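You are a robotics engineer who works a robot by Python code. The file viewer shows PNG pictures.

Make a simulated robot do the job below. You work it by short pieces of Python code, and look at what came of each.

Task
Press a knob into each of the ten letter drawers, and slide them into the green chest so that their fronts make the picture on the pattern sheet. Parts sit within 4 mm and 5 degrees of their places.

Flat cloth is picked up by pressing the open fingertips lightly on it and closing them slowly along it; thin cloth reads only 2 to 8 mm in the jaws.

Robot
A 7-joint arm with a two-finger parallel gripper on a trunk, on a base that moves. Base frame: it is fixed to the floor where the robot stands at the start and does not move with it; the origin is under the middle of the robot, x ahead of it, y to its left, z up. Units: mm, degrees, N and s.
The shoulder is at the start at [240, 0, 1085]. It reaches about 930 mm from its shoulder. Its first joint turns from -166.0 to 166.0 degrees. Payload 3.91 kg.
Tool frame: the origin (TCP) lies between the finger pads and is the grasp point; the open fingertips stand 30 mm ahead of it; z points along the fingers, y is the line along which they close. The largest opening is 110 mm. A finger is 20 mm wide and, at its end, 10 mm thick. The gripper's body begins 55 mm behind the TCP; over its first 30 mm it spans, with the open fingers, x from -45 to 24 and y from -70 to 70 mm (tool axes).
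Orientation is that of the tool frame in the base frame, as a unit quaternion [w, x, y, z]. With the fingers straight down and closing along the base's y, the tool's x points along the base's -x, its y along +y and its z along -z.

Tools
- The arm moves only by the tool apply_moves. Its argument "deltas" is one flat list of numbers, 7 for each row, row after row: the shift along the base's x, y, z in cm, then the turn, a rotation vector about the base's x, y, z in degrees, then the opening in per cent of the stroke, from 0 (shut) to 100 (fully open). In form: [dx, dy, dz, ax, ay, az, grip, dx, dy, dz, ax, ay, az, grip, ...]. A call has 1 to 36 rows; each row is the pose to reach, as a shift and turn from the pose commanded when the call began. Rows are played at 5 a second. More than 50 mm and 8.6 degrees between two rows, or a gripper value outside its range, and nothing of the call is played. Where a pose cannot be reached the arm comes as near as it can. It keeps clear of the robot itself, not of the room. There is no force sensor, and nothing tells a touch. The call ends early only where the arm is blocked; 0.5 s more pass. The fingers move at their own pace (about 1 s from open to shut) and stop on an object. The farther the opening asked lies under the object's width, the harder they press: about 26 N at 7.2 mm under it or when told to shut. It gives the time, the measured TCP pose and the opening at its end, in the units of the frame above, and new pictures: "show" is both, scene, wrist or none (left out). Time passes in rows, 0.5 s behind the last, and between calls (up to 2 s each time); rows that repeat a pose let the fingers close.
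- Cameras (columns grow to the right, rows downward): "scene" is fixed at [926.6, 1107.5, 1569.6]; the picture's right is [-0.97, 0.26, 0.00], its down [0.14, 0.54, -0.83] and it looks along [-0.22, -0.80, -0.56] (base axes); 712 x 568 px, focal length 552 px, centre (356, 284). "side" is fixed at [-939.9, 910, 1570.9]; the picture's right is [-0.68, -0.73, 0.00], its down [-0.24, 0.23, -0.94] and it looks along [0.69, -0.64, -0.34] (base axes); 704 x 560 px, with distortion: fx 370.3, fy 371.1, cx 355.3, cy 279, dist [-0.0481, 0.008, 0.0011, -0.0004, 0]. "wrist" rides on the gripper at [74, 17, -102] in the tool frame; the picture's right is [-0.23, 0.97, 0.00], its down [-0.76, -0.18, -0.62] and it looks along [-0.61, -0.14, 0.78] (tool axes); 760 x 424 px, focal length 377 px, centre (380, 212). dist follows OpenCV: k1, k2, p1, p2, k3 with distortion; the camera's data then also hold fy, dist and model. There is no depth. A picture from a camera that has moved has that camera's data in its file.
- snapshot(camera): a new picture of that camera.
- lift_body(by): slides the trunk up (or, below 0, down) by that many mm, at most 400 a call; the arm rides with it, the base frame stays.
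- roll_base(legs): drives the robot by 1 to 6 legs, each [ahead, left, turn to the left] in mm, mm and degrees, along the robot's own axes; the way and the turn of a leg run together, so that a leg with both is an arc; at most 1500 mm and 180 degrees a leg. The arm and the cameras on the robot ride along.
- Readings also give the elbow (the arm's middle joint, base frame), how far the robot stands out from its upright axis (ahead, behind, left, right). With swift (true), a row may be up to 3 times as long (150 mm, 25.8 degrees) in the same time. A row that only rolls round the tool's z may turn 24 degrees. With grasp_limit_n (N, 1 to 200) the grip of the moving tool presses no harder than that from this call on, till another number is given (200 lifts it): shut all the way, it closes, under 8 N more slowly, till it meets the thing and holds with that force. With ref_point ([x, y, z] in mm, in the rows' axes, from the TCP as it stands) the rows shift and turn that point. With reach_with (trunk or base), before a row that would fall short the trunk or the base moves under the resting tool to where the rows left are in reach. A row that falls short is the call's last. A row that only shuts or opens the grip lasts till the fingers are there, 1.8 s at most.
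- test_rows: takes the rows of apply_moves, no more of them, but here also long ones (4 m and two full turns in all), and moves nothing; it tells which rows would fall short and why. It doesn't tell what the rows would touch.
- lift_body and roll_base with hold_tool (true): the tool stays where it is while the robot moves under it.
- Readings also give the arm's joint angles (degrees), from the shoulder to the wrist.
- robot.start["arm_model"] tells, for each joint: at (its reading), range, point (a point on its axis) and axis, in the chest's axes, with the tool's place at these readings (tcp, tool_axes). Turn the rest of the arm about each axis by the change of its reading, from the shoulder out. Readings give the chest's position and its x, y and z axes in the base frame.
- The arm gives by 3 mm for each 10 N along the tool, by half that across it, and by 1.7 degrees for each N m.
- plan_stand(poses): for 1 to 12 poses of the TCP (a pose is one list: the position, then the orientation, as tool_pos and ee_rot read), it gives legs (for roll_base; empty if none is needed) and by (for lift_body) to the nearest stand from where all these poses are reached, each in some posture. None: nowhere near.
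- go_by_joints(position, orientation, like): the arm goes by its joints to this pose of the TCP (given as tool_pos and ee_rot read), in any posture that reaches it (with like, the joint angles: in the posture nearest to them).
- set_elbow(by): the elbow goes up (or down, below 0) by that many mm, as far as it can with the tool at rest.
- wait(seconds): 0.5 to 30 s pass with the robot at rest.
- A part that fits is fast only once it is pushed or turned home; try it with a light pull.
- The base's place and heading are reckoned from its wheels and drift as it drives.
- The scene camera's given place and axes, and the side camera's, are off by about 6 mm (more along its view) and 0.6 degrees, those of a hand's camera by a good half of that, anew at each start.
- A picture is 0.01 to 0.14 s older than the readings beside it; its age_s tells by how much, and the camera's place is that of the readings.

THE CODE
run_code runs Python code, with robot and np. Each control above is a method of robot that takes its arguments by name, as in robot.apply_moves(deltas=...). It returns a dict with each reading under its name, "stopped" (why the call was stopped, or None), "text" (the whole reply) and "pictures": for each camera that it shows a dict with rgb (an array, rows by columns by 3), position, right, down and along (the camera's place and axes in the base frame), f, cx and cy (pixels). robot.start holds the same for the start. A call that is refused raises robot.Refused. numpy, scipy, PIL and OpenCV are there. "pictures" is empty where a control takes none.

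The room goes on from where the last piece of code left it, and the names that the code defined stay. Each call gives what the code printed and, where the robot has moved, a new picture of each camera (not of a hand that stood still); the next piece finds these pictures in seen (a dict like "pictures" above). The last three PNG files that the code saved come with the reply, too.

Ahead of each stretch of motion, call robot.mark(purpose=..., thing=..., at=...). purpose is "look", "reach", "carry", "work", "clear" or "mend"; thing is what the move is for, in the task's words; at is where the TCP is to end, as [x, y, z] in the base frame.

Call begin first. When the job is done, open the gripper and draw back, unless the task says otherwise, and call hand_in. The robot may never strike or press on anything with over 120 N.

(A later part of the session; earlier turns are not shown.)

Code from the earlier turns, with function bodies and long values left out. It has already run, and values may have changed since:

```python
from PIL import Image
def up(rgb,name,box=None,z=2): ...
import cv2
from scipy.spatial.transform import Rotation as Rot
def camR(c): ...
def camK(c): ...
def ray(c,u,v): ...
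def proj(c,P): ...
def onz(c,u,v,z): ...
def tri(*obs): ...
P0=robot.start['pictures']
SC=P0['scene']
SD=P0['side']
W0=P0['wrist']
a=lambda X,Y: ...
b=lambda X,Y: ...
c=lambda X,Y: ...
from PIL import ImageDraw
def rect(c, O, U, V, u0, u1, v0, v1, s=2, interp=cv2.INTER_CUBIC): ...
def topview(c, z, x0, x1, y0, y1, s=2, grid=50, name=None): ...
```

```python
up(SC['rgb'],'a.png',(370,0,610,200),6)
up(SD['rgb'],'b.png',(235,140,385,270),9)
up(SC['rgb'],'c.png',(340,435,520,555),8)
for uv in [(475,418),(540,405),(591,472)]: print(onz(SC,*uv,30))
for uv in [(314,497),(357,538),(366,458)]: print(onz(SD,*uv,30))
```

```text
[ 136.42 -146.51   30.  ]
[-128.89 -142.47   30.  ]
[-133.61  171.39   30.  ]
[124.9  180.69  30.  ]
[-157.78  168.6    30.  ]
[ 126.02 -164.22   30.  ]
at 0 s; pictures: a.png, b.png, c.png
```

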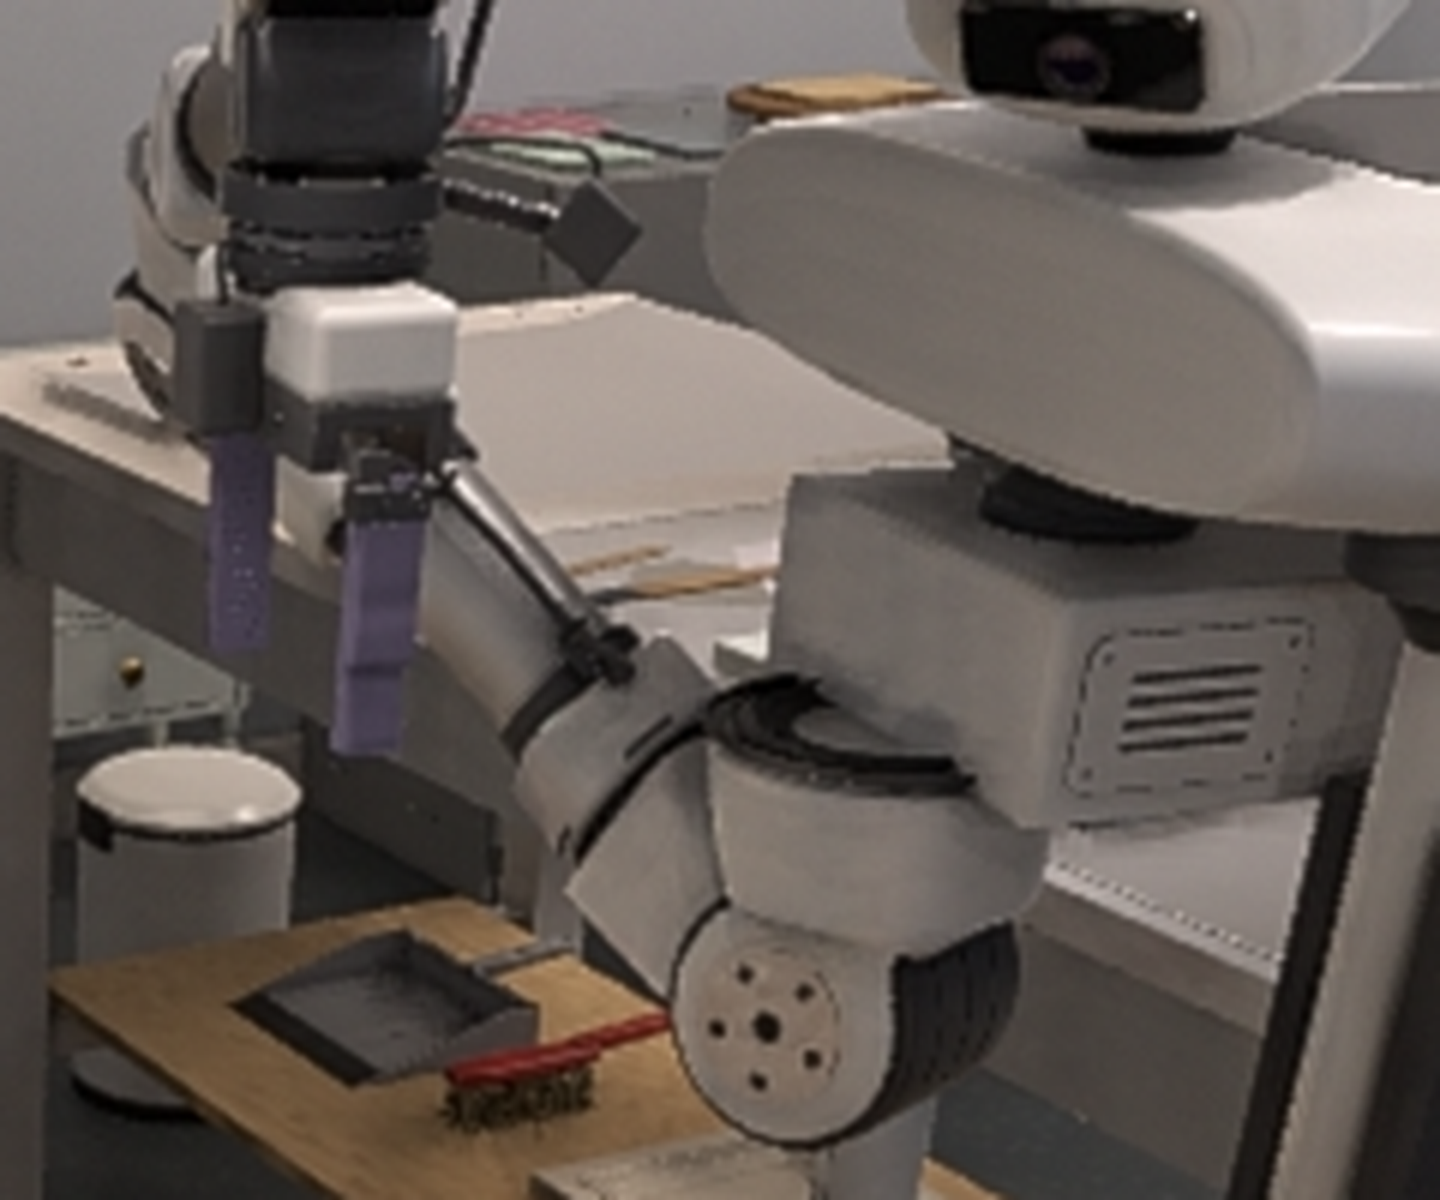

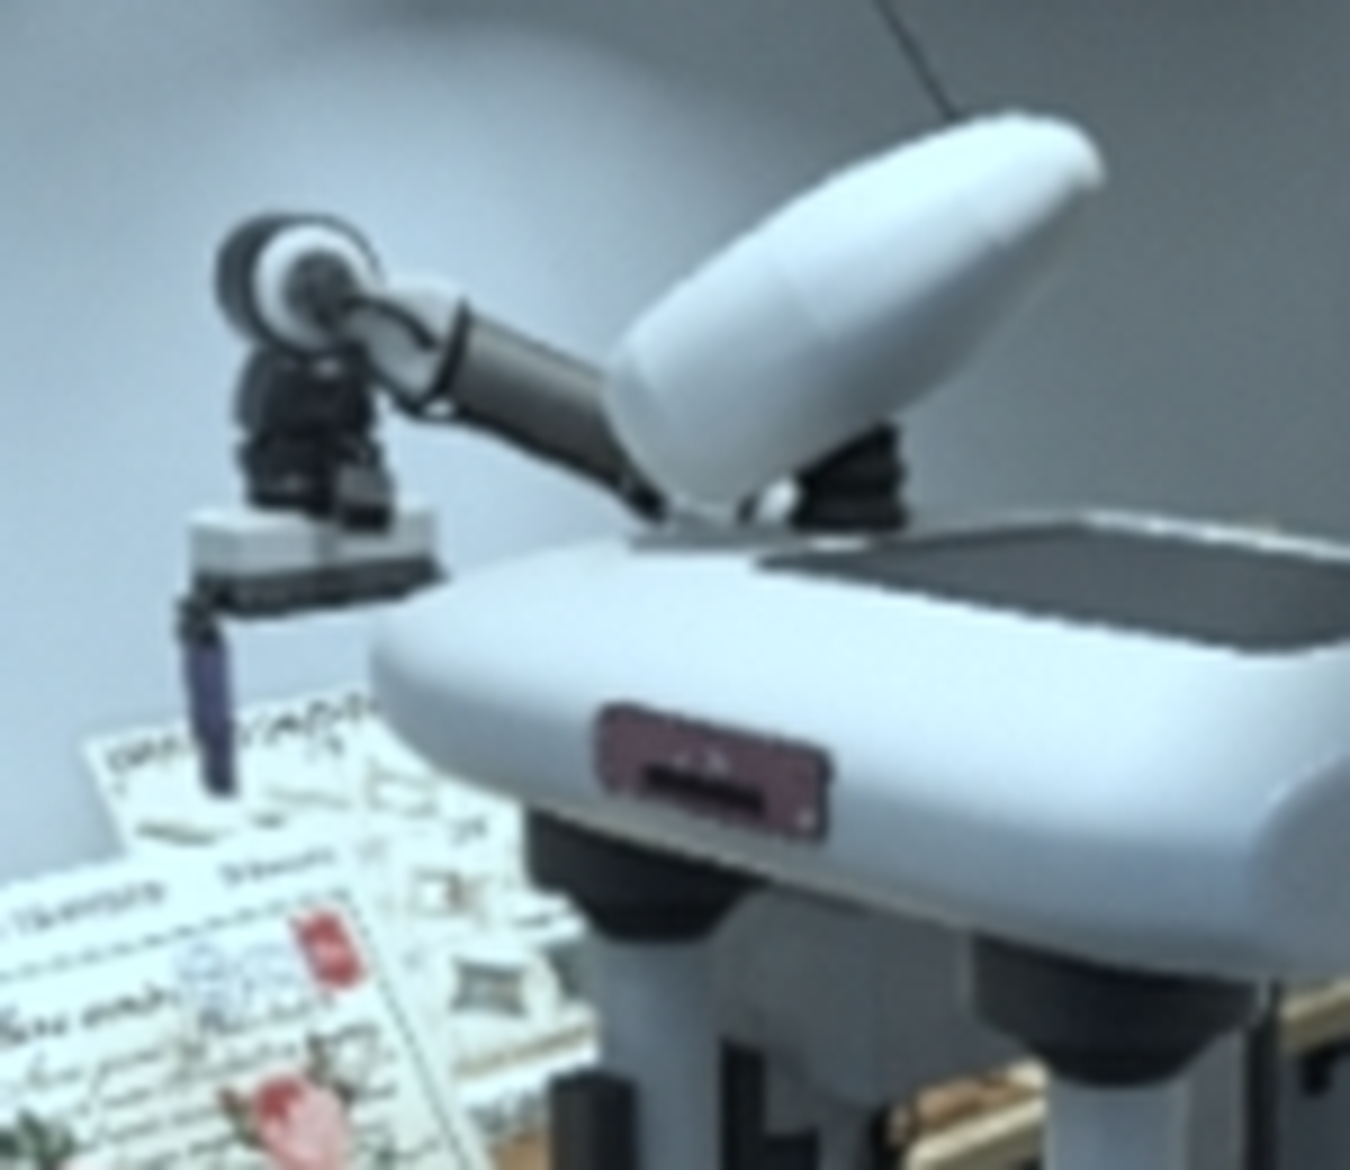

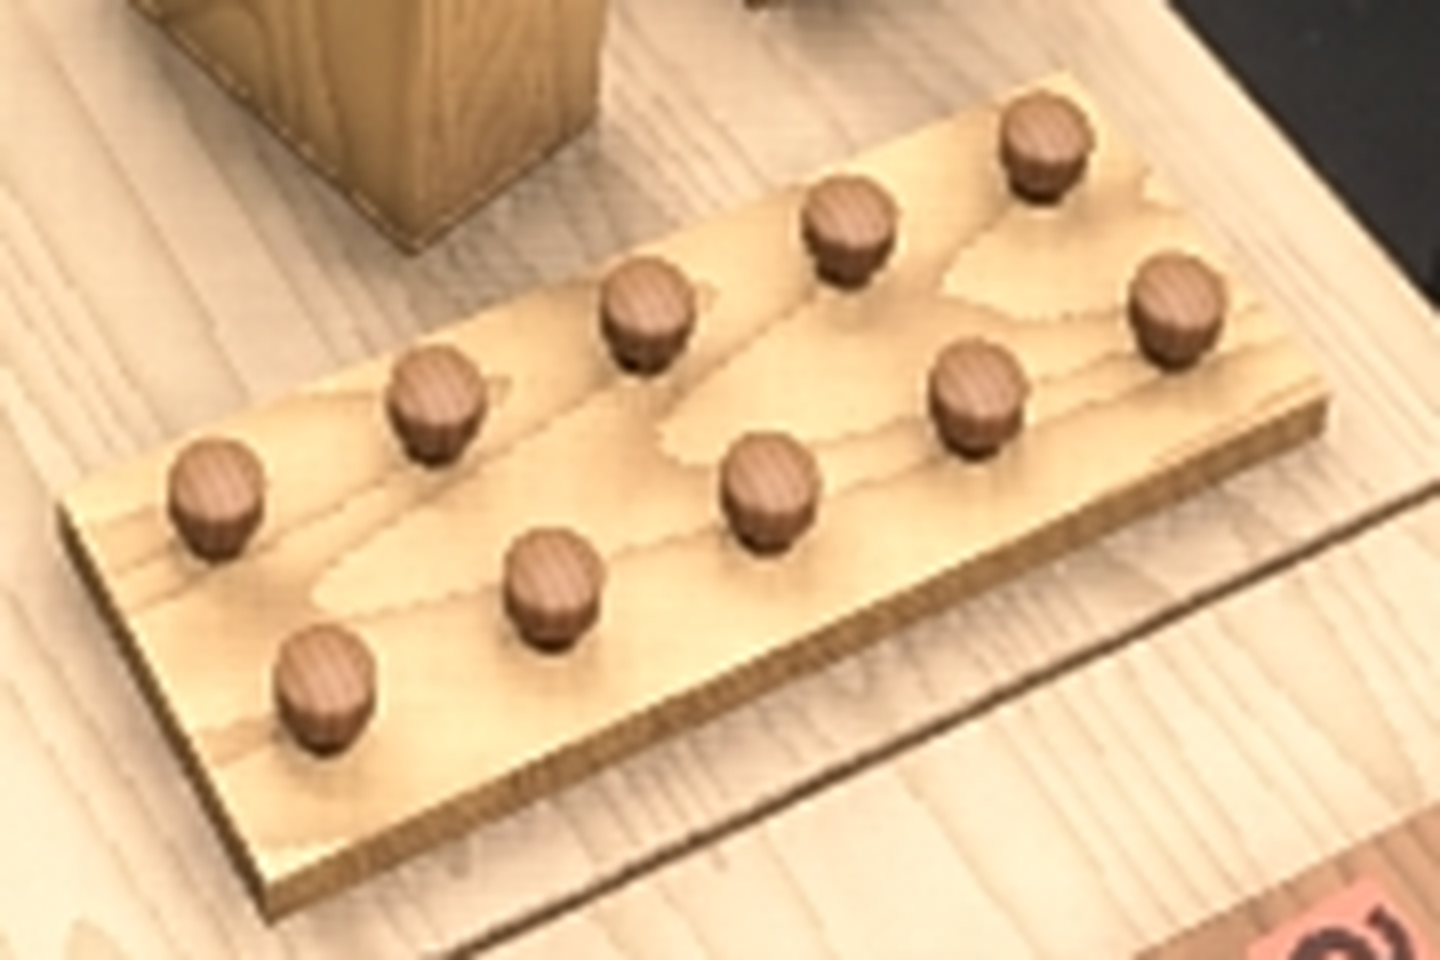

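```python
AM=robot.start['arm_model']
Q0=np.array(AM['at']); PT=np.array(AM['point']); AX=np.array(AM['axis']); AX/=np.linalg.norm(AX,axis=1)[:,None]
RNG=np.array(AM['range'])
def fk(q):
    R=np.eye(3);t=np.zeros(3);pts=[];axs=[]
    for i in range(7):
        p=R@PT[i]+t; a=R@AX[i]; pts.append(p);axs.append(a)
        Ri=Rot.from_rotvec(a*np.radians(q[i]-Q0[i])).as_matrix()
        R=Ri@R; t=Ri@(t-p)+p
    return R@np.array(AM['tcp'])+t, R@np.array(AM['tool_axes']).T, np.array(pts), np.array(axs)
p,R,pts,axs=fk(np.zeros(7)); print(p,R,pts,axs,sep='\n')
TH=np.radians(10.7)
E1=np.array([np.cos(TH),np.sin(TH),0]);E2=np.array([-np.sin(TH),np.cos(TH),0]);E3=np.array([0,0,1.])
RB=np.array([E1,E2,E3]).T
def Bw(D,L,z): return RB@np.array([D,L,z],float)
def Wb(p): return RB.T@np.array(p,float)
kn=[(216,482),(436,388),(648,300),(849,216),(1046,132),(325,668),(553,572),(770,474),(978,381),(1177,293)]
for X,Y in kn: print(Wb(onz(SC,340+X/8,435+Y/8,880)))
r=robot.test_rows(deltas=[20,20,-10,0,0,0,100, 20,40,-20,0,0,0,100, 70,60,-20,0,0,0,100]); print(r['text']); print(r.keys())
r=robot.plan_stand(poses=[[1113,546,991,0,0,1,0],[1195,-68,991,0,0,1,0],[600,650,900,0,0,1,0]]); print(r['text'])
```

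```text
[ 100.13    0.07 -924.99]
[[-1.  0.  0.]
 [ 0.  1.  0.]
 [-0.  0. -1.]]
[[ 100.      0.    100.  ]
 [ 100.      0.      0.  ]
 [  99.96   -0.   -108.02]
 [ 135.29   -0.07 -359.99]
 [ 100.03   -0.04 -475.17]
 [ 100.01    0.02 -719.99]
 [ 100.04    0.01 -789.99]]
[[ 0.  0. -1.]
 [-0. -1.  0.]
 [ 0.  0. -1.]
 [-0. -1. -0.]
 [ 0.  0. -1.]
 [ 0. -1. -0.]
 [ 0.  0. -1.]]
[889.96 483.01 880.  ]
[845.01 482.89 880.  ]
[800.19 483.26 880.  ]
[755.96 483.51 880.  ]
[710.7  483.44 880.  ]
[889.51 523.82 880.  ]
[844.85 524.78 880.  ]
[799.89 524.58 880.  ]
[755.09 524.55 880.  ]
[710.6  524.69 880.  ]
would fall short: row 3 (row 3: the arm is stretched; short by 488.0 mm and 0.0 degrees; no clear posture reaches the last pose from here; it does with the base 424.0 mm ahead and 424.0 to the left; with reach_with the robot looks for a place from which the rows are in reach)
dict_keys(['stopped', 'text', 'would fall short', 'pictures'])
legs: [[450.0, 150.0, 0.0], [0.0, 0.0, 15.0]]
by: 0.0
at 0 s; pictures: scene, wrist, side
```

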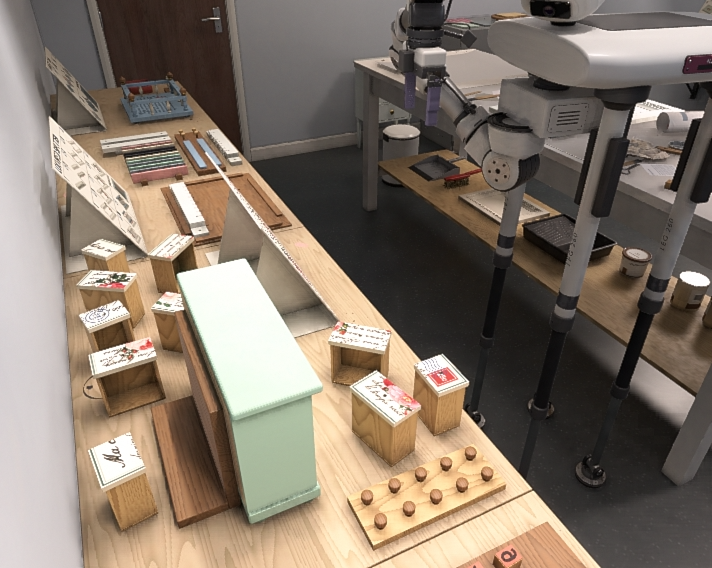

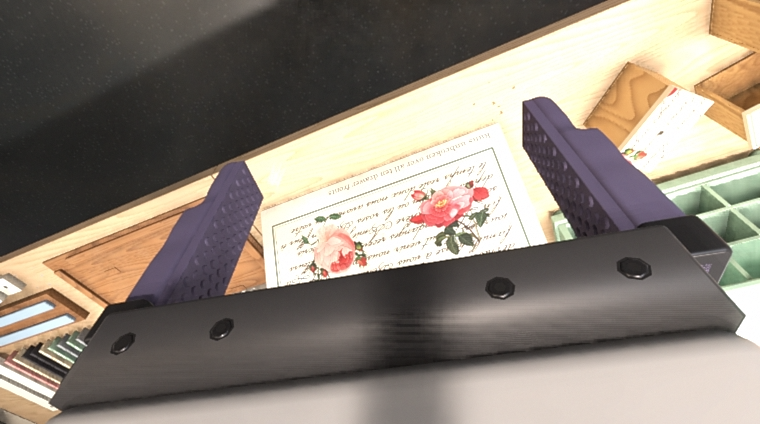

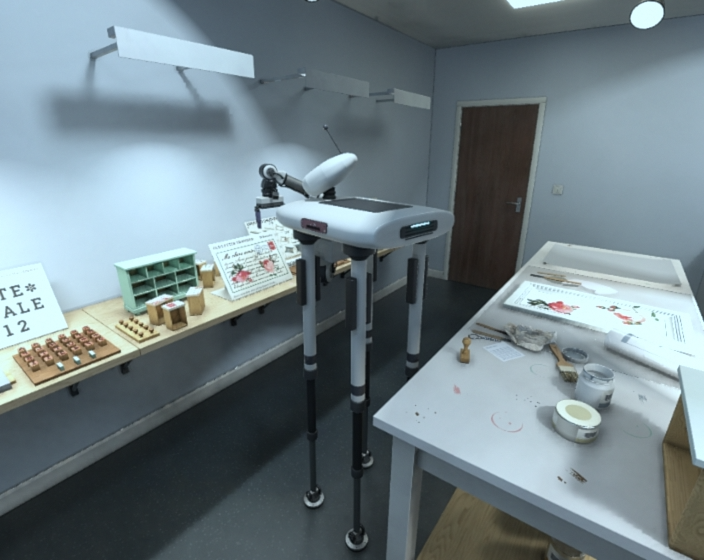

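```python
def ony(c,u,v,y):
    o,d=ray(c,u,v); return o+d*(y-o[1])/d[1]
def onplane(c,u,v,P,n):
    o,d=ray(c,u,v); n=np.array(n,float); return o+d*((np.array(P)-o)@n)/(d@n)
for w in (150,170,190,210):
    print(w,ony(SC,589,62,w),ony(SC,487.5,37,-w))
print('head front',ony(SC,549,11,0),'shoulder',ony(SC,498,171,50), 'box', ony(SC,548,97,90),ony(SC,502,79,-90),ony(SC,543,137,90))
print('cam',ony(SC,469,38,77),ony(SC,476,38,77),ony(SC,469,30,77),ony(SC,469,47,77))
print('ring',ony(SC,407,32,61),ony(SC,443,32,61),'blk',ony(SC,399,52,30),ony(SC,399,71,30))
print('wrist',onplane(SD,235+215/9,140+280/9,[500,61,0],SD['along']*[1,1,0]),onplane(SD,235+382/9,140+280/9,[500,61,0],SD['along']*[1,1,0]))
# pattern sheet
print('sheet TL',Wb(tri((SC,265,229),(SD,200+115/14,225+272/14))[0]),tri((SC,265,229),(SD,200+115/14,225+272/14))[1])
for nm,uv in dict(BL=(455,1072),BR=(1300,748),back=(140,950)).items(): print(nm,Wb(onz(SD,200+uv[0]/14,225+uv[1]/14,850)))
print('sheet base',Wb(onz(SC,341,323,850)),Wb(onz(SC,295,337,850)),Wb(onz(SC,206,253,850)))
o=Wb(onz(SC,341,323,850))
print('TL on L',Wb(onplane(SD,200+115/14,225+272/14,Bw(*o),E2)))
print('TR on L', [Wb(onplane(SC,217,165,Bw(0,L,0),E2)) for L in (-300,-330,-360)])
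print('2nd sheet',Wb(onz(SC,148,254,850)),Wb(onz(SC,66,273,850)),Wb(onplane(SC,51,118,onz(SC,148,254,850),E2)))
print('bookend',[Wb(onz(SC,*uv,z)) for uv,z in [((179,527),850),((228,509),850),((150,408),862)]], Wb(onplane(SC,211,412,onz(SC,228,509,850),E2)),Wb(onplane(SC,219,410,onz(SC,228,509,850),E2)))
print('wall',Wb(onz(SC,83,560,850)),Wb(onz(SC,66,290,850)),'edge',Wb(onz(SC,532,490,850)),Wb(onz(SC,302,228,850)))
print(proj(SD,Bw(900,60,1080)),proj(SC,Bw(900,60,1080)))
```

```text
150 [ 209.57  150.   1336.6 ] [ 273.13 -150.   1334.27]
170 [ 224.55  170.   1341.46] [ 262.73 -170.   1330.53]
190 [ 239.52  190.   1346.33] [ 252.34 -190.   1326.79]
210 [ 254.5  210.  1351.2] [ 241.95 -210.   1323.04]
head front [ 219.41    0.   1405.93] shoulder [ 310.    50.  1087.9] box [ 244.02   90.   1257.96] [ 254.08  -90.   1252.95] [ 237.7    90.   1173.27]
cam [ 429.26   77.   1376.69] [ 414.8    77.   1376.04] [ 430.98   77.   1390.65] [ 427.29   77.   1360.72]
ring [ 548.01   61.   1389.61] [ 476.22   61.   1386.59] blk [ 551.26   30.   1349.21] [ 549.66   30.   1313.95]
wrist [ 533.     96.31 1478.7 ] [ 478.72   38.23 1478.18]
sheet TL [ 886.49   68.87 1115.88] [5.7, 5.7]
BL [739.83  64.75 850.  ]
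BR [ 744.12 -359.33  850.  ]
back [935.68  63.27 850.  ]
sheet base [742.06  66.43 850.  ] [846.4   68.05 850.  ] [ 932.83 -349.38  850.  ]
TL on L [ 885.84   66.43 1121.05]
TR on L [array([ 881.98, -300.  , 1095.8 ]), array([ 876.2 , -330.  , 1084.11]), array([ 870.43, -360.  , 1072.42])]
2nd sheet [1067.41 -408.64  850.  ] [1259.7  -401.38  850.  ] [1190.93 -408.64 1214.2 ]
bookend [array([1142.74,  394.69,  850.  ]), array([1072.9 ,  396.74,  850.  ]), array([1144.19,  155.02,  862.  ])] [1068.59  396.74 1049.17] [1058.56  396.74 1048.14]
wall [1268.12  387.62  850.  ] [1262.65 -322.    850.  ] edge [652.3  563.88 850.  ] [ 662.33 -369.85  850.  ]
[208.76 251.67] [257.47 243.  ]
at 0 s; pictures: none, as the robot has not moved
```

```python
def Rz(a): a=np.radians(a); c,s=np.cos(a),np.sin(a); return np.array([[c,-s,0],[s,c,0],[0,0,1.]])
def Ry(a): a=np.radians(a); c,s=np.cos(a),np.sin(a); return np.array([[c,0,s],[0,1,0],[-s,0,c]])
def Rx(a): a=np.radians(a); c,s=np.cos(a),np.sin(a); return np.array([[1,0,0],[0,c,-s],[0,s,c]])
RT0=np.diag([-1.,1,-1]); LK=np.hypot(35,360); OFF=np.degrees(np.arctan2(35,360))
def fk2(q):
    R3=Rz(-q[0])@Ry(-q[1])@Rz(-q[2]); E=R3@[35,0,-360.]; R4=R3@Ry(-q[3]); W=E+R4@[-35,0,-360.]
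    R=R4@Rz(-q[4])@Ry(-q[5])@Rz(-q[6])@RT0
    return W+205*R[:,2],R,E,W
def wrap(a): return (a+180)%360-180
def zyz(M):
    b=np.degrees(np.arccos(np.clip(M[2,2],-1,1))); a=np.degrees(np.arctan2(M[1,2],M[0,2])); c=np.degrees(np.arctan2(M[2,1],-M[2,0]))
    return [(-a,-b,-c),(wrap(-a+180),b,wrap(-c+180))]
def ik(p,R,sw):
    # shoulder frame; sw=0 elbow up, >0 elbow to the right (seen from the shoulder)
    W=p-205*R[:,2]; d=np.linalg.norm(W)
    if d>2*LK: return []
    q4=2*np.degrees(np.arccos(d/2/LK))+2*OFF
    n=W/d; u=E3-n*n[2]; u/=np.linalg.norm(u); v=np.cross(n,u); e=u*np.cos(np.radians(sw))+v*np.sin(np.radians(sw))
    E0=np.array([35,0,-360.]); W0_=E0+Ry(-q4)@[-35,0,-360.]; n0=W0_/d; e0=E0-n0*(E0@n0); e0/=np.linalg.norm(e0)
    R3=np.array([n,e,np.cross(n,e)]).T@np.array([n0,e0,np.cross(n0,e0)])
    M=(R3@Ry(-q4)).T@R@RT0
    return [np.array([*s,q4,*w]) for s in zyz(R3) for w in zyz(M)]
def margin(q): return np.min(np.minimum(q-RNG[:,0],RNG[:,1]-q))
print(fk2(Q0),AM['tcp'])
p,R,E,W=fk2(Q0)
for sw in (60,70,80,90): print(sw,[q for q in ik(p,R,sw) if margin(q)>-10])
# obstacles in bench frame
def boxd(P,c,h,yaw=0):
    q=np.abs((P-np.array(c))@Rz(yaw))-np.array(h); return np.linalg.norm(np.maximum(q,0),axis=-1)+np.minimum(q.max(-1),0)
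def sheetd(P):
    a=np.degrees(np.arctan2(140,260)); q=np.abs((P-np.array([812,-145,980]))@Ry(a))-np.array([3,212,148]); 
    d=np.linalg.norm(np.maximum(q,0),axis=-1)+np.minimum(q.max(-1),0)
    return np.minimum(d,boxd(P,[860,-145,930],[60,150,80]))
def envd(P):
    return np.min([boxd(P,[960,0,830],[308,2000,20]),boxd(P,[993,278,967],[58,175,118]),sheetd(P),1265-P[...,0],boxd(P,[1065,275,950],[8,122,100]),boxd(P,[1160,-610,1030],[100,205,185])],axis=0)
def selfd(Ps):  # shoulder frame
    return np.min([boxd(Ps,[-245,0,250],[250,205,50]),boxd(Ps,[-110,0,390],[120,80,100])]+[boxd(Ps,[-246+sx*135,sy*160,-400],[35,35,600]) for sx in(1,-1) for sy in (1,-1)],axis=0)
def toolR(yaw,tilt=0):
    # fingers down; tool x (camera side) points to 'yaw' (bench frame); tilt>0 leans the wrist toward the camera side
    return Rz(yaw)@Ry(tilt)@np.diag([1.,-1,-1])
def feas(S,hd,p,R,sws=np.arange(-180,180,10)):
    out=[];Rh=Rz(hd)
    for sw in sws:
        qs=[q for q in ik(Rh.T@(p-S),Rh.T@R,sw) if margin(q)>3 and q[1]>0]
        if not qs: continue
        _,_,E,W=fk2(qs[0]); t=np.linspace(0,1,7)[:,None]
        A=np.vstack([(E*t)[3:],E+(W-E)*t])
        if selfd(A).min()<50: continue
        if envd(A@Rh.T+S).min()<65: continue
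        out.append(int(sw))
    return out
DR={'T1':(1113,546,19),'T2':(1195,-68,-132),'T3':(1165,194,116),'T4':(623,503,-169),'M1':(1172,68,-112),'M2':(725,380,58),'M3':(1124,325,103),'B1':(726,531,-154),'B2':(1047,-42,147),'B3':(1023,196,-117)}
DB={k:(*Wb([x,y,0])[:2],wrap(a-10.7)) for k,(x,y,a) in DR.items()}
for k,v in DB.items(): print(k,np.array(v))
def rs(l):
    if not l: return '-'
    o=[];s=l[0]
    for a,b in zip(l,l[1:]+[None]):
        if b is None or b-a>10: o.append(f'{s}..{a}'); s=b
    return ','.join(o)
def report(S,hd,pitch=25):
    S=np.array(S,float); print('STAND',S,hd)
    print(' knobs',{k:rs(feas(S,hd,np.array([D,L,995]),toolR(180))) for k,(D,L,a) in DB.items()})
    print(' tray',[rs(feas(S,hd,np.array([D,L,900]),toolR(180))) for D,L in [(710,483),(890,525)]])
    Rh=toolR(0,-(90-pitch))
    print(' ins',{(L,z):[rs(feas(S,hd,np.array([D,L,z+12]),Rh)) for D in (795,910)] for L,z in [(158,1035),(398,1035),(170,970),(278,970),(170,905),(386,905)]})
for S,hd in [((620,50,1165),0),((620,-120,1165),0),((560,-120,1165),0),((560,-120,1165),25),((500,-100,1165),0),((500,-100,1165),25)]: report(S,hd)
```

```text
(array([260.83,  60.68, 182.07]), array([[-1., -0.,  0.],
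       [-0.,  1.,  0.],
       [-0.,  0., -1.]]), array([ 170.23, -241.01,  209.18]), array([260.8 ,  60.61, 387.07])) [361.1, 60.8, 182.5]
60 []
70 [array([  69.78,  129.16,  -43.58,  109.93,  145.75, -108.21,   67.18]), array([  69.78,  129.16,  -43.58,  109.93,  -34.25,  108.21, -112.82])]
80 [array([  62.34,  123.57,  -42.26,  109.93,  142.5 , -113.01,   74.26]), array([  62.34,  123.57,  -42.26,  109.93,  -37.5 ,  113.01, -105.74])]
90 [array([  55.17,  118.17,  -40.19,  109.93,  139.8 , -118.15,   81.32]), array([ 55.17, 118.17, -40.19, 109.93, -40.2 , 118.15, -98.68])]
T1 [1195.02  329.86    8.3 ]
T2 [1161.6  -288.69 -142.7 ]
T3 [1180.76  -25.67  105.3 ]
T4 [ 705.56  378.58 -179.7 ]
M1 [1164.25 -150.78 -122.7 ]
M2 [782.95 238.78  47.3 ]
M3 [1164.8   110.66   92.3 ]
B1 [ 811.97  386.97 -164.7 ]
B2 [1021.   -235.66  136.3 ]
B3 [1041.6     2.66 -127.7 ]
STAND [ 620.   50. 1165.] 0
 knobs {'T1': '-100..-40,40..90', 'T2': '-90..-40,40..90', 'T3': '-90..-50,50..90', 'T4': '60..90', 'M1': '-90..-50,50..90', 'M2': '-', 'M3': '-100..-50,50..90', 'B1': '60..90', 'B2': '-90..-60,60..100', 'B3': '-100..-60,60..90'}
 tray ['50..80', '-60..-40,40..50']
 ins {(158, 1035): ['-', '-'], (398, 1035): ['-', '-'], (170, 970): ['-', '-'], (278, 970): ['-', '-'], (170, 905): ['-', '-'], (386, 905): ['40..50', '40..60']}
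STAND [ 620. -120. 1165.] 0
 knobs {'T1': '-', 'T2': '-90..-50,50..90', 'T3': '-100..-50,50..90', 'T4': '60..90', 'M1': '-90..-50,50..90', 'M2': '60..90', 'M3': '-100..-50,50..90', 'B1': '50..90', 'B2': '-90..-60,60..90', 'B3': '-100..-60,60..90'}
 tray ['40..100,130..130', '-180..-40,40..60,160..170']
 ins {(158, 1035): ['-', '-'], (398, 1035): ['50..50', '-160..-160,50..60'], (170, 970): ['50..50', '50..50'], (278, 970): ['50..50', '50..60'], (170, 905): ['40..50', '40..50'], (386, 905): ['40..60', '40..60']}
STAND [ 560. -120. 1165.] 0
 knobs {'T1': '-', 'T2': '-90..-40,40..90', 'T3': '-90..-40,40..90', 'T4': '60..90', 'M1': '-90..-50,50..90', 'M2': '60..90', 'M3': '-110..-40,40..90', 'B1': '-60..-50,50..90', 'B2': '-90..-60,60..90', 'B3': '-100..-60,60..90'}
 tray ['-140..-140,-40..-40,40..140', '-']
 ins {(158, 1035): ['-', '60..60'], (398, 1035): ['-180..-170,50..60', '-170..-150,50..80,160..170'], (170, 970): ['-180..-170,50..50', '-170..-170,50..60'], (278, 970): ['-180..-180,50..50', '50..70'], (170, 905): ['-170..-170,40..50', '-40..-40,40..50'], (386, 905): ['-180..-170,40..60', '-160..-160,-40..-40,40..60']}
STAND [ 560. -120. 1165.] 25
 knobs {'T1': '-', 'T2': '-90..-40,40..90', 'T3': '-90..-40,40..90', 'T4': '-110..-60,60..90', 'M1': '-90..-50,50..90', 'M2': '-110..-60,60..90', 'M3': '-110..-40,40..90', 'B1': '-110..-50,50..90', 'B2': '-90..-60,60..90', 'B3': '-100..-60,60..90'}
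 tray ['-140..-40,40..140', '-']
 ins {(158, 1035): ['-', '-160..-60,60..60'], (398, 1035): ['-180..-130,-60..-50,50..60', '-170..-50,50..80,160..170'], (170, 970): ['-180..-170,50..50', '-170..-150,-90..-50,50..60'], (278, 970): ['-180..-160,50..50', '-160..-50,50..70'], (170, 905): ['-40..-40,40..50', '-90..-40,40..50'], (386, 905): ['-180..-150,-60..-40,40..60', '-160..-40,40..60']}
STAND [ 500. -100. 1165.] 0
 knobs {'T1': '-', 'T2': '-90..-40,40..90', 'T3': '-90..-40,40..90', 'T4': '60..90', 'M1': '-90..-40,40..90', 'M2': '60..90', 'M3': '-100..-40,40..90', 'B1': '-110..-50,50..90', 'B2': '-90..-60,60..90', 'B3': '-90..-50,50..90'}
 tray ['-140..-120,-60..-40,40..140', '-']
 ins {(158, 1035): ['-', '-170..-150,60..80'], (398, 1035): ['-180..-160,50..60,170..170', '-180..-140,-50..-40,40..80,150..170'], (170, 970): ['-180..-170,50..50,170..170', '-170..-160,-50..-50,50..70'], (278, 970): ['-180..-170,50..60,170..170', '-170..-160,-40..-40,40..70'], (170, 905): ['40..50,170..170', '-170..-170,-60..-40,40..60'], (386, 905): ['-180..-170,40..70,170..170', '-170..-150,-50..-40,40..70']}
STAND [ 500. -100. 1165.] 25
 knobs {'T1': '-', 'T2': '-90..-40,40..90', 'T3': '-90..-40,40..90', 'T4': '-110..-60,60..90', 'M1': '-90..-40,40..90', 'M2': '-110..-60,60..90', 'M3': '-100..-40,40..90', 'B1': '-110..-50,50..90', 'B2': '-90..-60,60..90', 'B3': '-90..-50,50..90'}
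 tray ['-140..-40,40..140', '-']
 ins {(158, 1035): ['-', '-170..-60,60..80'], (398, 1035): ['-180..-50,50..60,170..170', '-180..-40,40..80,150..170'], (170, 970): ['-180..-170,-60..-50,50..50,170..170', '-170..-50,50..70'], (278, 970): ['-180..-150,-60..-50,50..60,170..170', '-170..-40,40..70'], (170, 905): ['-60..-40,40..50,170..170', '-170..-40,40..60'], (386, 905): ['-180..-130,-100..-40,40..70,170..170', '-170..-40,40..70']}
at 0 s; pictures: none, as the robot has not moved
```

```python
def qR(q): return Rot.from_quat([q[1],q[2],q[3],q[0]]).as_matrix()
Rt=qR(robot.start['ee_rot']); pt=np.array(robot.start['tool_pos'])
WC={'position':Rt.T@(W0['position']-pt),'right':Rt.T@W0['right'],'down':Rt.T@W0['down'],'along':Rt.T@W0['along'],'f':W0['f'],'cx':380.,'cy':212.}
print(WC)
for uv in [(120,316),(400,265),(655,227),(50,403),(745,318)]: print(uv,onplane(WC,*uv,[24,0,0],[1,0,0]))
for uv in [(522.5,102),(523,145)]: print(onplane(WC,*uv,[0,55,0],[0,1,0]))
for uv in [(244.5,162),(263,198)]: print(onplane(WC,*uv,[0,-55,0],[0,1,0]))
print(proj(WC,[[10,55,30],[-10,55,30],[10,-55,30],[-10,-55,30],[0,0,30],[0,0,45]]))
up(W0['rgb'],'a.png',(500,80,740,320),5);up(W0['rgb'],'b.png',(70,140,310,340),5)
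def report2(S,hd):
    S=np.array(S,float); print('STAND',S,hd)
    sw=np.arange(30,150,10)
    print(' pick',{k:rs(feas(S,hd,np.array([D,L,995]),toolR(a),sw)) for k,(D,L,a) in DB.items()})
    for pitch in (0,15):
        Rh=toolR(0,-(90-pitch))
        print(' ins',pitch,{(L,z):[rs(feas(S,hd,np.array([D,L,z+20*np.sin(np.radians(pitch))]),Rh,sw)) for D in (790,910)] for L,z in [(158,1035),(398,1035),(170,970),(278,970),(170,905),(386,905)]})
for S,hd in [((520,-130,1160),0),((520,-180,1160),0),((520,-130,1160),20),((480,-100,1160),0),((520,-130,1110),0)]: report2(S,hd)
```

```text
{'position': array([  72.2,   15.2, -101.8]), 'right': array([-0.23,  0.97, -0.  ]), 'down': array([-0.76, -0.18, -0.62]), 'along': array([-0.61, -0.14,  0.78]), 'f': 376.7, 'cx': 380.0, 'cy': 212.0}
(120, 316) [ 24.   -47.69 -57.23]
(400, 265) [ 24.     7.63 -55.67]
(655, 227) [ 24.    49.03 -56.32]
(50, 403) [ 24.   -50.56 -73.46]
(745, 318) [ 24.    50.08 -73.71]
[ 5.31 55.   35.44]
[-12.89  55.    34.57]
[  8.52 -55.    28.13]
[ -9.48 -55.    27.75]
[[527.    95.71]
 [526.48 144.24]
 [244.15 156.45]
 [264.75 195.84]
 [383.73 150.41]
 [383.44 133.02]]
STAND [ 520. -130. 1160.] 0
 pick {'T1': '-', 'T2': '40..90', 'T3': '40..90', 'T4': '60..90', 'M1': '40..90', 'M2': '60..90', 'M3': '40..90', 'B1': '50..90', 'B2': '60..90', 'B3': '60..90'}
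 ins 0 {(158, 1035): ['-', '-'], (398, 1035): ['140..140', '40..60'], (170, 970): ['-', '-'], (278, 970): ['-', '40..40'], (170, 905): ['-', '-'], (386, 905): ['-', '-']}
 ins 15 {(158, 1035): ['-', '50..60'], (398, 1035): ['40..50', '40..80'], (170, 970): ['40..40', '40..60'], (278, 970): ['40..40', '40..60'], (170, 905): ['-', '40..50'], (386, 905): ['40..60', '40..70']}
STAND [ 520. -180. 1160.] 0
 pick {'T1': '-', 'T2': '40..90', 'T3': '40..90', 'T4': '50..110', 'M1': '40..90', 'M2': '60..90', 'M3': '40..90', 'B1': '40..110', 'B2': '60..90', 'B3': '50..90'}
 ins 0 {(158, 1035): ['-', '-'], (398, 1035): ['40..40,140..140', '40..90,140..140'], (170, 970): ['-', '-'], (278, 970): ['-', '40..50'], (170, 905): ['-', '-'], (386, 905): ['40..40,130..130', '-']}
 ins 15 {(158, 1035): ['-', '50..60'], (398, 1035): ['40..60', '40..100,140..140'], (170, 970): ['40..40', '40..60'], (278, 970): ['40..50', '40..70'], (170, 905): ['40..40', '40..50'], (386, 905): ['40..70,140..140', '40..80']}
STAND [ 520. -130. 1160.] 20
 pick {'T1': '-', 'T2': '40..90', 'T3': '40..90', 'T4': '60..90', 'M1': '40..90', 'M2': '60..90', 'M3': '40..90', 'B1': '50..90', 'B2': '60..90', 'B3': '60..90'}
 ins 0 {(158, 1035): ['-', '-'], (398, 1035): ['140..140', '40..60'], (170, 970): ['-', '-'], (278, 970): ['-', '40..40'], (170, 905): ['-', '-'], (386, 905): ['-', '-']}
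 ins 15 {(158, 1035): ['-', '50..60'], (398, 1035): ['40..50', '40..80'], (170, 970): ['40..40', '40..60'], (278, 970): ['40..40', '40..60'], (170, 905): ['-', '40..50'], (386, 905): ['40..60', '40..70']}
STAND [ 480. -100. 1160.] 0
 pick {'T1': '-', 'T2': '40..90', 'T3': '40..90', 'T4': '60..100', 'M1': '40..90', 'M2': '60..90', 'M3': '40..100', 'B1': '50..100', 'B2': '50..90', 'B3': '50..90'}
 ins 0 {(158, 1035): ['-', '40..40'], (398, 1035): ['40..40', '40..80'], (170, 970): ['-', '-'], (278, 970): ['-', '40..50'], (170, 905): ['-', '-'], (386, 905): ['-', '-']}
 ins 15 {(158, 1035): ['-', '50..80'], (398, 1035): ['40..50', '40..90'], (170, 970): ['40..40', '40..70'], (278, 970): ['40..50', '40..70'], (170, 905): ['-', '40..60'], (386, 905): ['40..60', '40..80']}
STAND [ 520. -130. 1110.] 0
 pick {'T1': '-', 'T2': '40..80', 'T3': '40..80', 'T4': '60..80', 'M1': '40..80', 'M2': '70..80', 'M3': '40..70', 'B1': '60..80', 'B2': '60..90', 'B3': '60..80'}
 ins 0 {(158, 1035): ['-', '-'], (398, 1035): ['-', '40..60'], (170, 970): ['-', '-'], (278, 970): ['-', '40..40'], (170, 905): ['-', '-'], (386, 905): ['-', '-']}
 ins 15 {(158, 1035): ['-', '60..60'], (398, 1035): ['50..50', '50..70'], (170, 970): ['-', '50..60'], (278, 970): ['-', '50..60'], (170, 905): ['40..40', '40..50'], (386, 905): ['40..50', '40..60']}
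at 0 s; pictures: a.png, b.png
```

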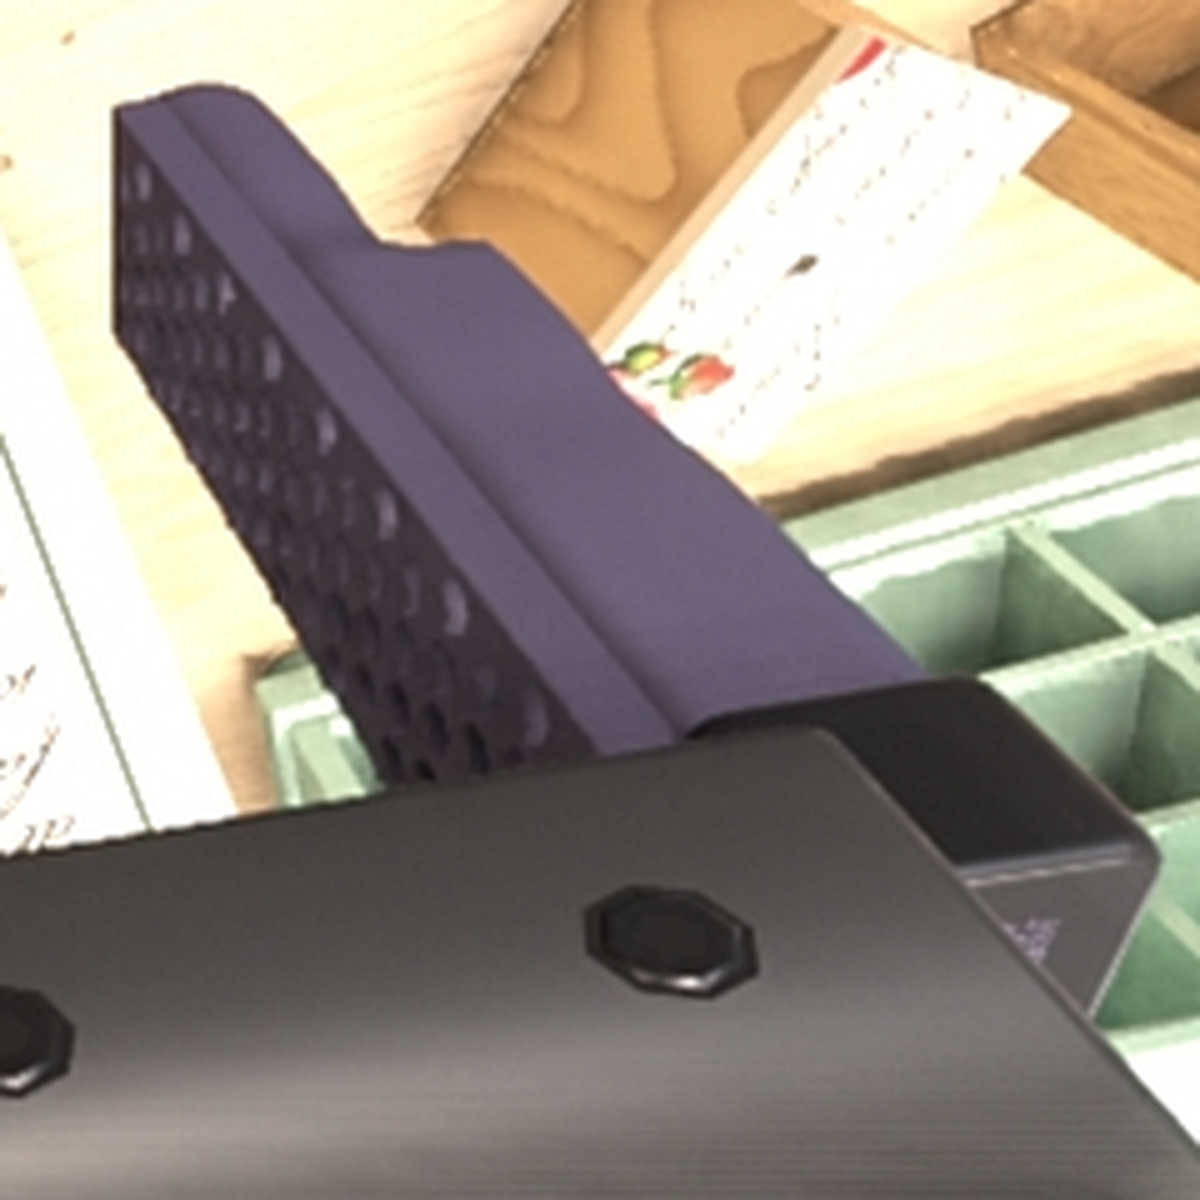

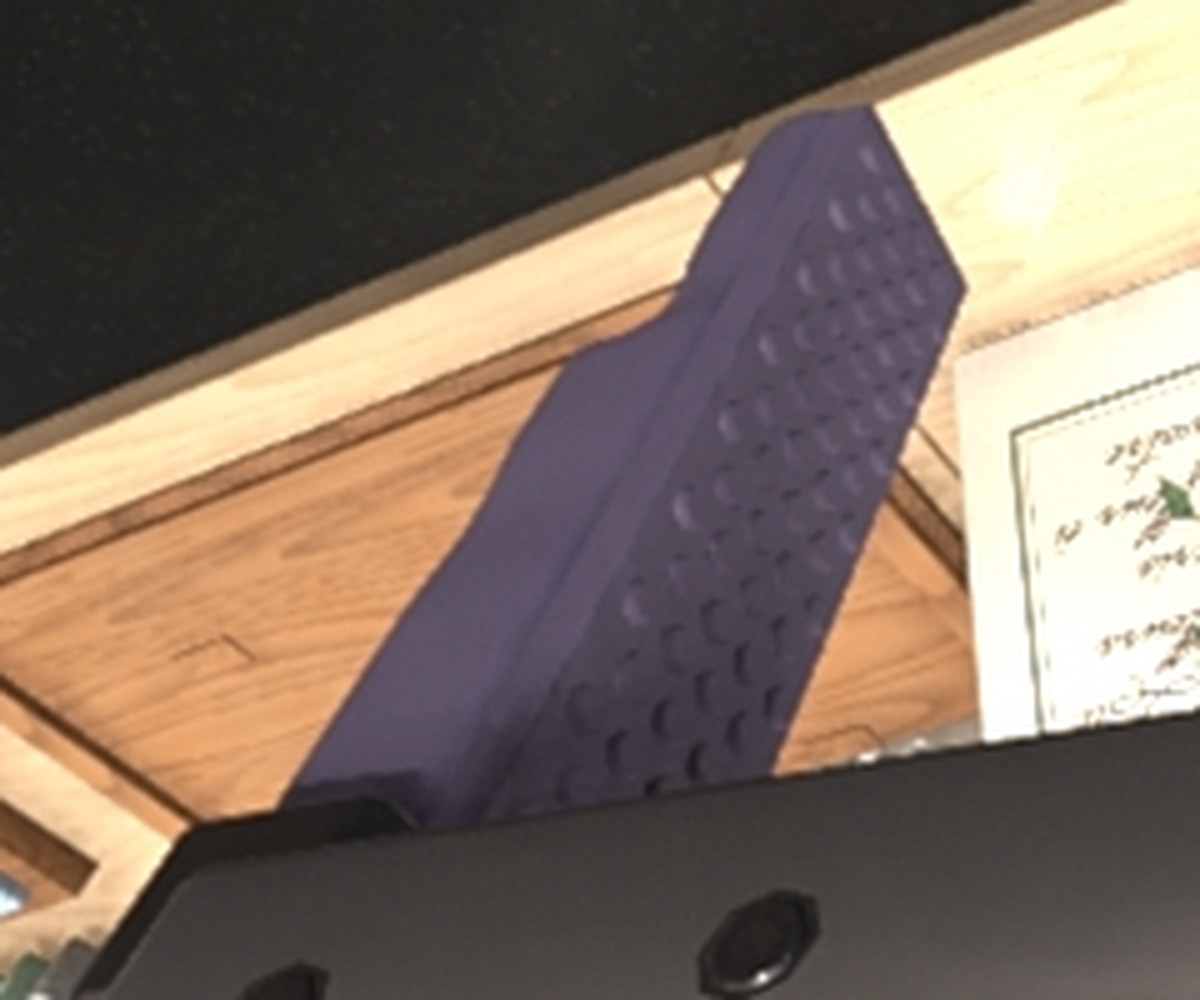

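```python
def sols(S,hd,p,R,sw,sign=1):
    Rh=Rz(hd); return [q for q in ik(Rh.T@(p-S),Rh.T@R,sw) if q[1]>0 and q[5]*sign>0]
def insR(pitch,cam='up'):
    R=toolR(0,-(90-pitch))
    return R if cam=='up' else R@Rz(180)
def tcp_for(knob,R,d=22): return np.array(knob,float)-d*R[:,2]
S=np.array([520,-110,1160.]);hd=45
SWL=np.arange(-180,-20,10)
for cam,pitch in [('up',10),('up',25),('down',28)]:
    print(cam,pitch)
    for L,z in [(158,1035),(398,1035),(170,970),(170,905),(386,905)]:
        for D in (815,932):
            R=insR(pitch,cam);p=tcp_for([D,L,z],R)
            print(' ',(D,L,z),rs(feas(S,hd,p,R,SWL)),[np.round(sols(S,hd,p,R,sw)[0][4:]).astype(int).tolist() if sols(S,hd,p,R,sw) else None for sw in (-60,-90,-120)])
print('top-down',sols(S,hd,np.array([1161,-289,995.]),toolR(0),-90))
for S,hd in [((580,20,1160),45),((600,-40,1160),45),((600,-100,1160),40),((540,-20,1160),45)]:
    S=np.array(S,float); print('STAND',S,hd)
    print(' knobs',{k:rs(feas(S,hd,np.array([D,L,995]),toolR(100),SWL)) for k,(D,L,a) in DB.items()})
    print(' tray',[rs(feas(S,hd,np.array([D,L,900]),toolR(100),SWL)) for D,L in [(710,483),(890,525)]])
```

```text
up 10
  (815, 158, 1035) -180..-160,-90..-50 [[-91, 23, -171], [80, 5, 27], [94, 34, 22]]
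  (932, 158, 1035) -170..-50 [[-126, 28, -147], [174, 14, -72], [124, 31, -7]]
  (815, 398, 1035) -180..-40 [[-37, 36, 126], [16, 32, 86], [59, 46, 57]]
  (932, 398, 1035) -170..-40 [[-47, 29, 131], [17, 23, 82], [66, 38, 51]]
  (815, 170, 970) -170..-170,-90..-40 [[-86, 26, -167], [31, 5, 86], [88, 31, 39]]
  (932, 170, 970) -170..-40 [[-116, 31, -149], [-159, 11, -91], [120, 24, 5]]
  (815, 170, 905) -90..-50 [[-82, 29, -163], [-3, 7, 128], [82, 28, 55]]
  (932, 170, 905) -150..-50 [[-110, 35, -149], [-126, 11, -117], [114, 18, 19]]
  (815, 386, 905) -180..-40 [[-40, 38, 140], [11, 32, 104], [55, 45, 74]]
  (932, 386, 905) -160..-40 [[-53, 33, 146], [4, 24, 107], [58, 35, 71]]
up 25
  (815, 158, 1035) - [[-108, 5, -166], [98, 23, -2], [101, 51, 5]]
  (932, 158, 1035) -170..-60 [[-171, 14, -113], [126, 27, -35], [119, 51, -12]]
  (815, 398, 1035) -180..-50 [[-10, 30, 97], [43, 37, 56], [74, 57, 40]]
  (932, 398, 1035) -180..-50 [[-10, 23, 91], [52, 31, 46], [82, 51, 33]]
  (815, 170, 970) -180..-150,-110..-50 [[-112, 10, -152], [104, 19, 3], [103, 47, 16]]
  (932, 170, 970) -170..-50 [[-153, 17, -123], [136, 22, -35], [122, 45, -4]]
  (815, 170, 905) -170..-170,-100..-40 [[-111, 14, -144], [110, 15, 7], [105, 42, 25]]
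  (932, 170, 905) -160..-40 [[-141, 21, -127], [149, 18, -41], [125, 38, 1]]
  (815, 386, 905) -180..-40 [[-18, 26, 116], [43, 31, 70], [76, 51, 53]]
  (932, 386, 905) -170..-40 [[-27, 20, 117], [48, 24, 60], [83, 44, 45]]
down 28
  (815, 158, 1035) - [[-129, 2, 32], [97, 27, 176], [101, 55, -177]]
  (932, 158, 1035) -170..-60 [[171, 12, 83], [121, 31, 148], [118, 55, 168]]
  (815, 398, 1035) -180..-50 [[-4, 30, -90], [48, 39, -128], [77, 59, -142]]
  (932, 398, 1035) -180..-50 [[-2, 23, -98], [56, 34, -139], [85, 54, -149]]
  (815, 170, 970) -180..-50 [[-127, 7, 41], [104, 23, -179], [105, 50, -168]]
  (932, 170, 970) -170..-50 [[-166, 15, 68], [130, 26, 148], [121, 49, 175]]
  (815, 170, 905) -170..-170,-100..-40 [[-124, 11, 46], [113, 18, -177], [108, 45, -159]]
  (932, 170, 905) -170..-40 [[-151, 19, 61], [142, 22, 144], [125, 42, 180]]
  (815, 386, 905) -180..-40 [[-12, 25, -71], [49, 32, -117], [80, 53, -131]]
  (932, 386, 905) -170..-40 [[-17, 18, -73], [55, 26, -127], [86, 46, -139]]
top-down [array([ 32.18,  93.03,  88.36,  56.77,  88.36,  93.03, -44.03])]
STAND [ 580.   20. 1160.] 45
 knobs {'T1': '-110..-40', 'T2': '-80..-40', 'T3': '-100..-50', 'T4': '-110..-60', 'M1': '-90..-50', 'M2': '-110..-60', 'M3': '-100..-50', 'B1': '-110..-60', 'B2': '-90..-60', 'B3': '-100..-60'}
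 tray ['-120..-50', '-130..-40']
STAND [ 600.  -40. 1160.] 45
 knobs {'T1': '-110..-40', 'T2': '-90..-40', 'T3': '-100..-50', 'T4': '-110..-60', 'M1': '-90..-50', 'M2': '-110..-60', 'M3': '-100..-50', 'B1': '-110..-60', 'B2': '-90..-60', 'B3': '-100..-60'}
 tray ['-120..-40', '-140..-40']
STAND [ 600. -100. 1160.] 40
 knobs {'T1': '-', 'T2': '-90..-50', 'T3': '-100..-50', 'T4': '-110..-60', 'M1': '-90..-50', 'M2': '-110..-60', 'M3': '-100..-50', 'B1': '-110..-60', 'B2': '-90..-60', 'B3': '-100..-60'}
 tray ['-130..-40', '-180..-40']
STAND [ 540.  -20. 1160.] 45
 knobs {'T1': '-', 'T2': '-90..-40', 'T3': '-100..-40', 'T4': '-110..-60', 'M1': '-90..-40', 'M2': '-110..-60', 'M3': '-100..-40', 'B1': '-110..-60', 'B2': '-90..-60', 'B3': '-100..-60'}
 tray ['-120..-40', '-140..-40']
at 0 s; pictures: none, as the robot has not moved
```

```python
def Rq(R):
    x,y,z,w=Rot.from_matrix(R).as_quat(); return [float(w),float(x),float(y),float(z)]
LOG=[]
def brief(r):
    LOG.append(r)
    global CUR
    if 'tool_pos' in r: CUR=r
    print('t',r.get('t'),'stopped',r['stopped'],'| tcp(bench)',Wb(r['tool_pos']),'grip',r['grip_width'],'| q',r['joint angles'],'| elbow',Wb(r['elbow']),'| chest',r['chest position'],r['robot x, y, heading'])
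rel=np.array([300,250,45.]); Rrel=toolR(-125)
like=[q for q in ik(rel,Rrel,-90) if q[1]>0 and q[5]>0][0]; print(like)
robot.mark(purpose='reach',thing='first knob',at=Bw(672,397,1200).tolist())
r=robot.lift_body(by=70); brief(r)
Sh=np.array(r['chest position'])+[100,0,0]
try:
    r=robot.go_by_joints(position=(Sh+rel).tolist(),orientation=Rq(Rrel),like=like.tolist()); brief(r); print(r['text'])
except robot.Refused as e: print('refused',e)
```

```text
[-99.92 107.69  62.13 111.38  62.13 107.69 104.69]
t 1.4 stopped None | tcp(bench) [ 503.86  -34.45 1336.9 ] grip 110.0 | q [59.4, 121.2, -41.5, 110.0, -38.7, 115.0, -102.8] | elbow [ 355.8  -312.29 1363.4 ] | chest [141.1, 0.1, 1154.8] [-5.9, -0.5, -0.0]
t 7.5 stopped None | tcp(bench) [ 577.83  145.85 1199.7 ] grip 110.0 | q [-100.0, 107.5, 62.3, 111.7, 62.3, 107.3, 104.7] | elbow [ 271.79  291.2  1281.2 ] | chest [139.7, -0.5, 1156.8] [-5.9, -0.5, -0.0]
t: 7.5
tool_pos: [540.7, 250.6, 1199.7]
ee_rot: [0.002, -0.461, 0.887, -0.001]
grip_width: 110.0
joint angles: [-100.0, 107.5, 62.3, 111.7, 62.3, 107.3, 104.7]
elbow: [213.0, 336.6, 1281.2]
trunk travel left (down, up): [-670.0, 12.0]
robot x, y, heading: [-5.9, -0.5, -0.0]
stands out: [604.0, 340.0, 411.0, 340.0]
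chest position: [139.7, -0.5, 1156.8]
chest axes: [[1.0, 0.0, -0.0001], [0.0, 1.0, -0.0001], [0.0001, 0.0001, 1.0]]
at 8 s; pictures: scene, wrist, side
```

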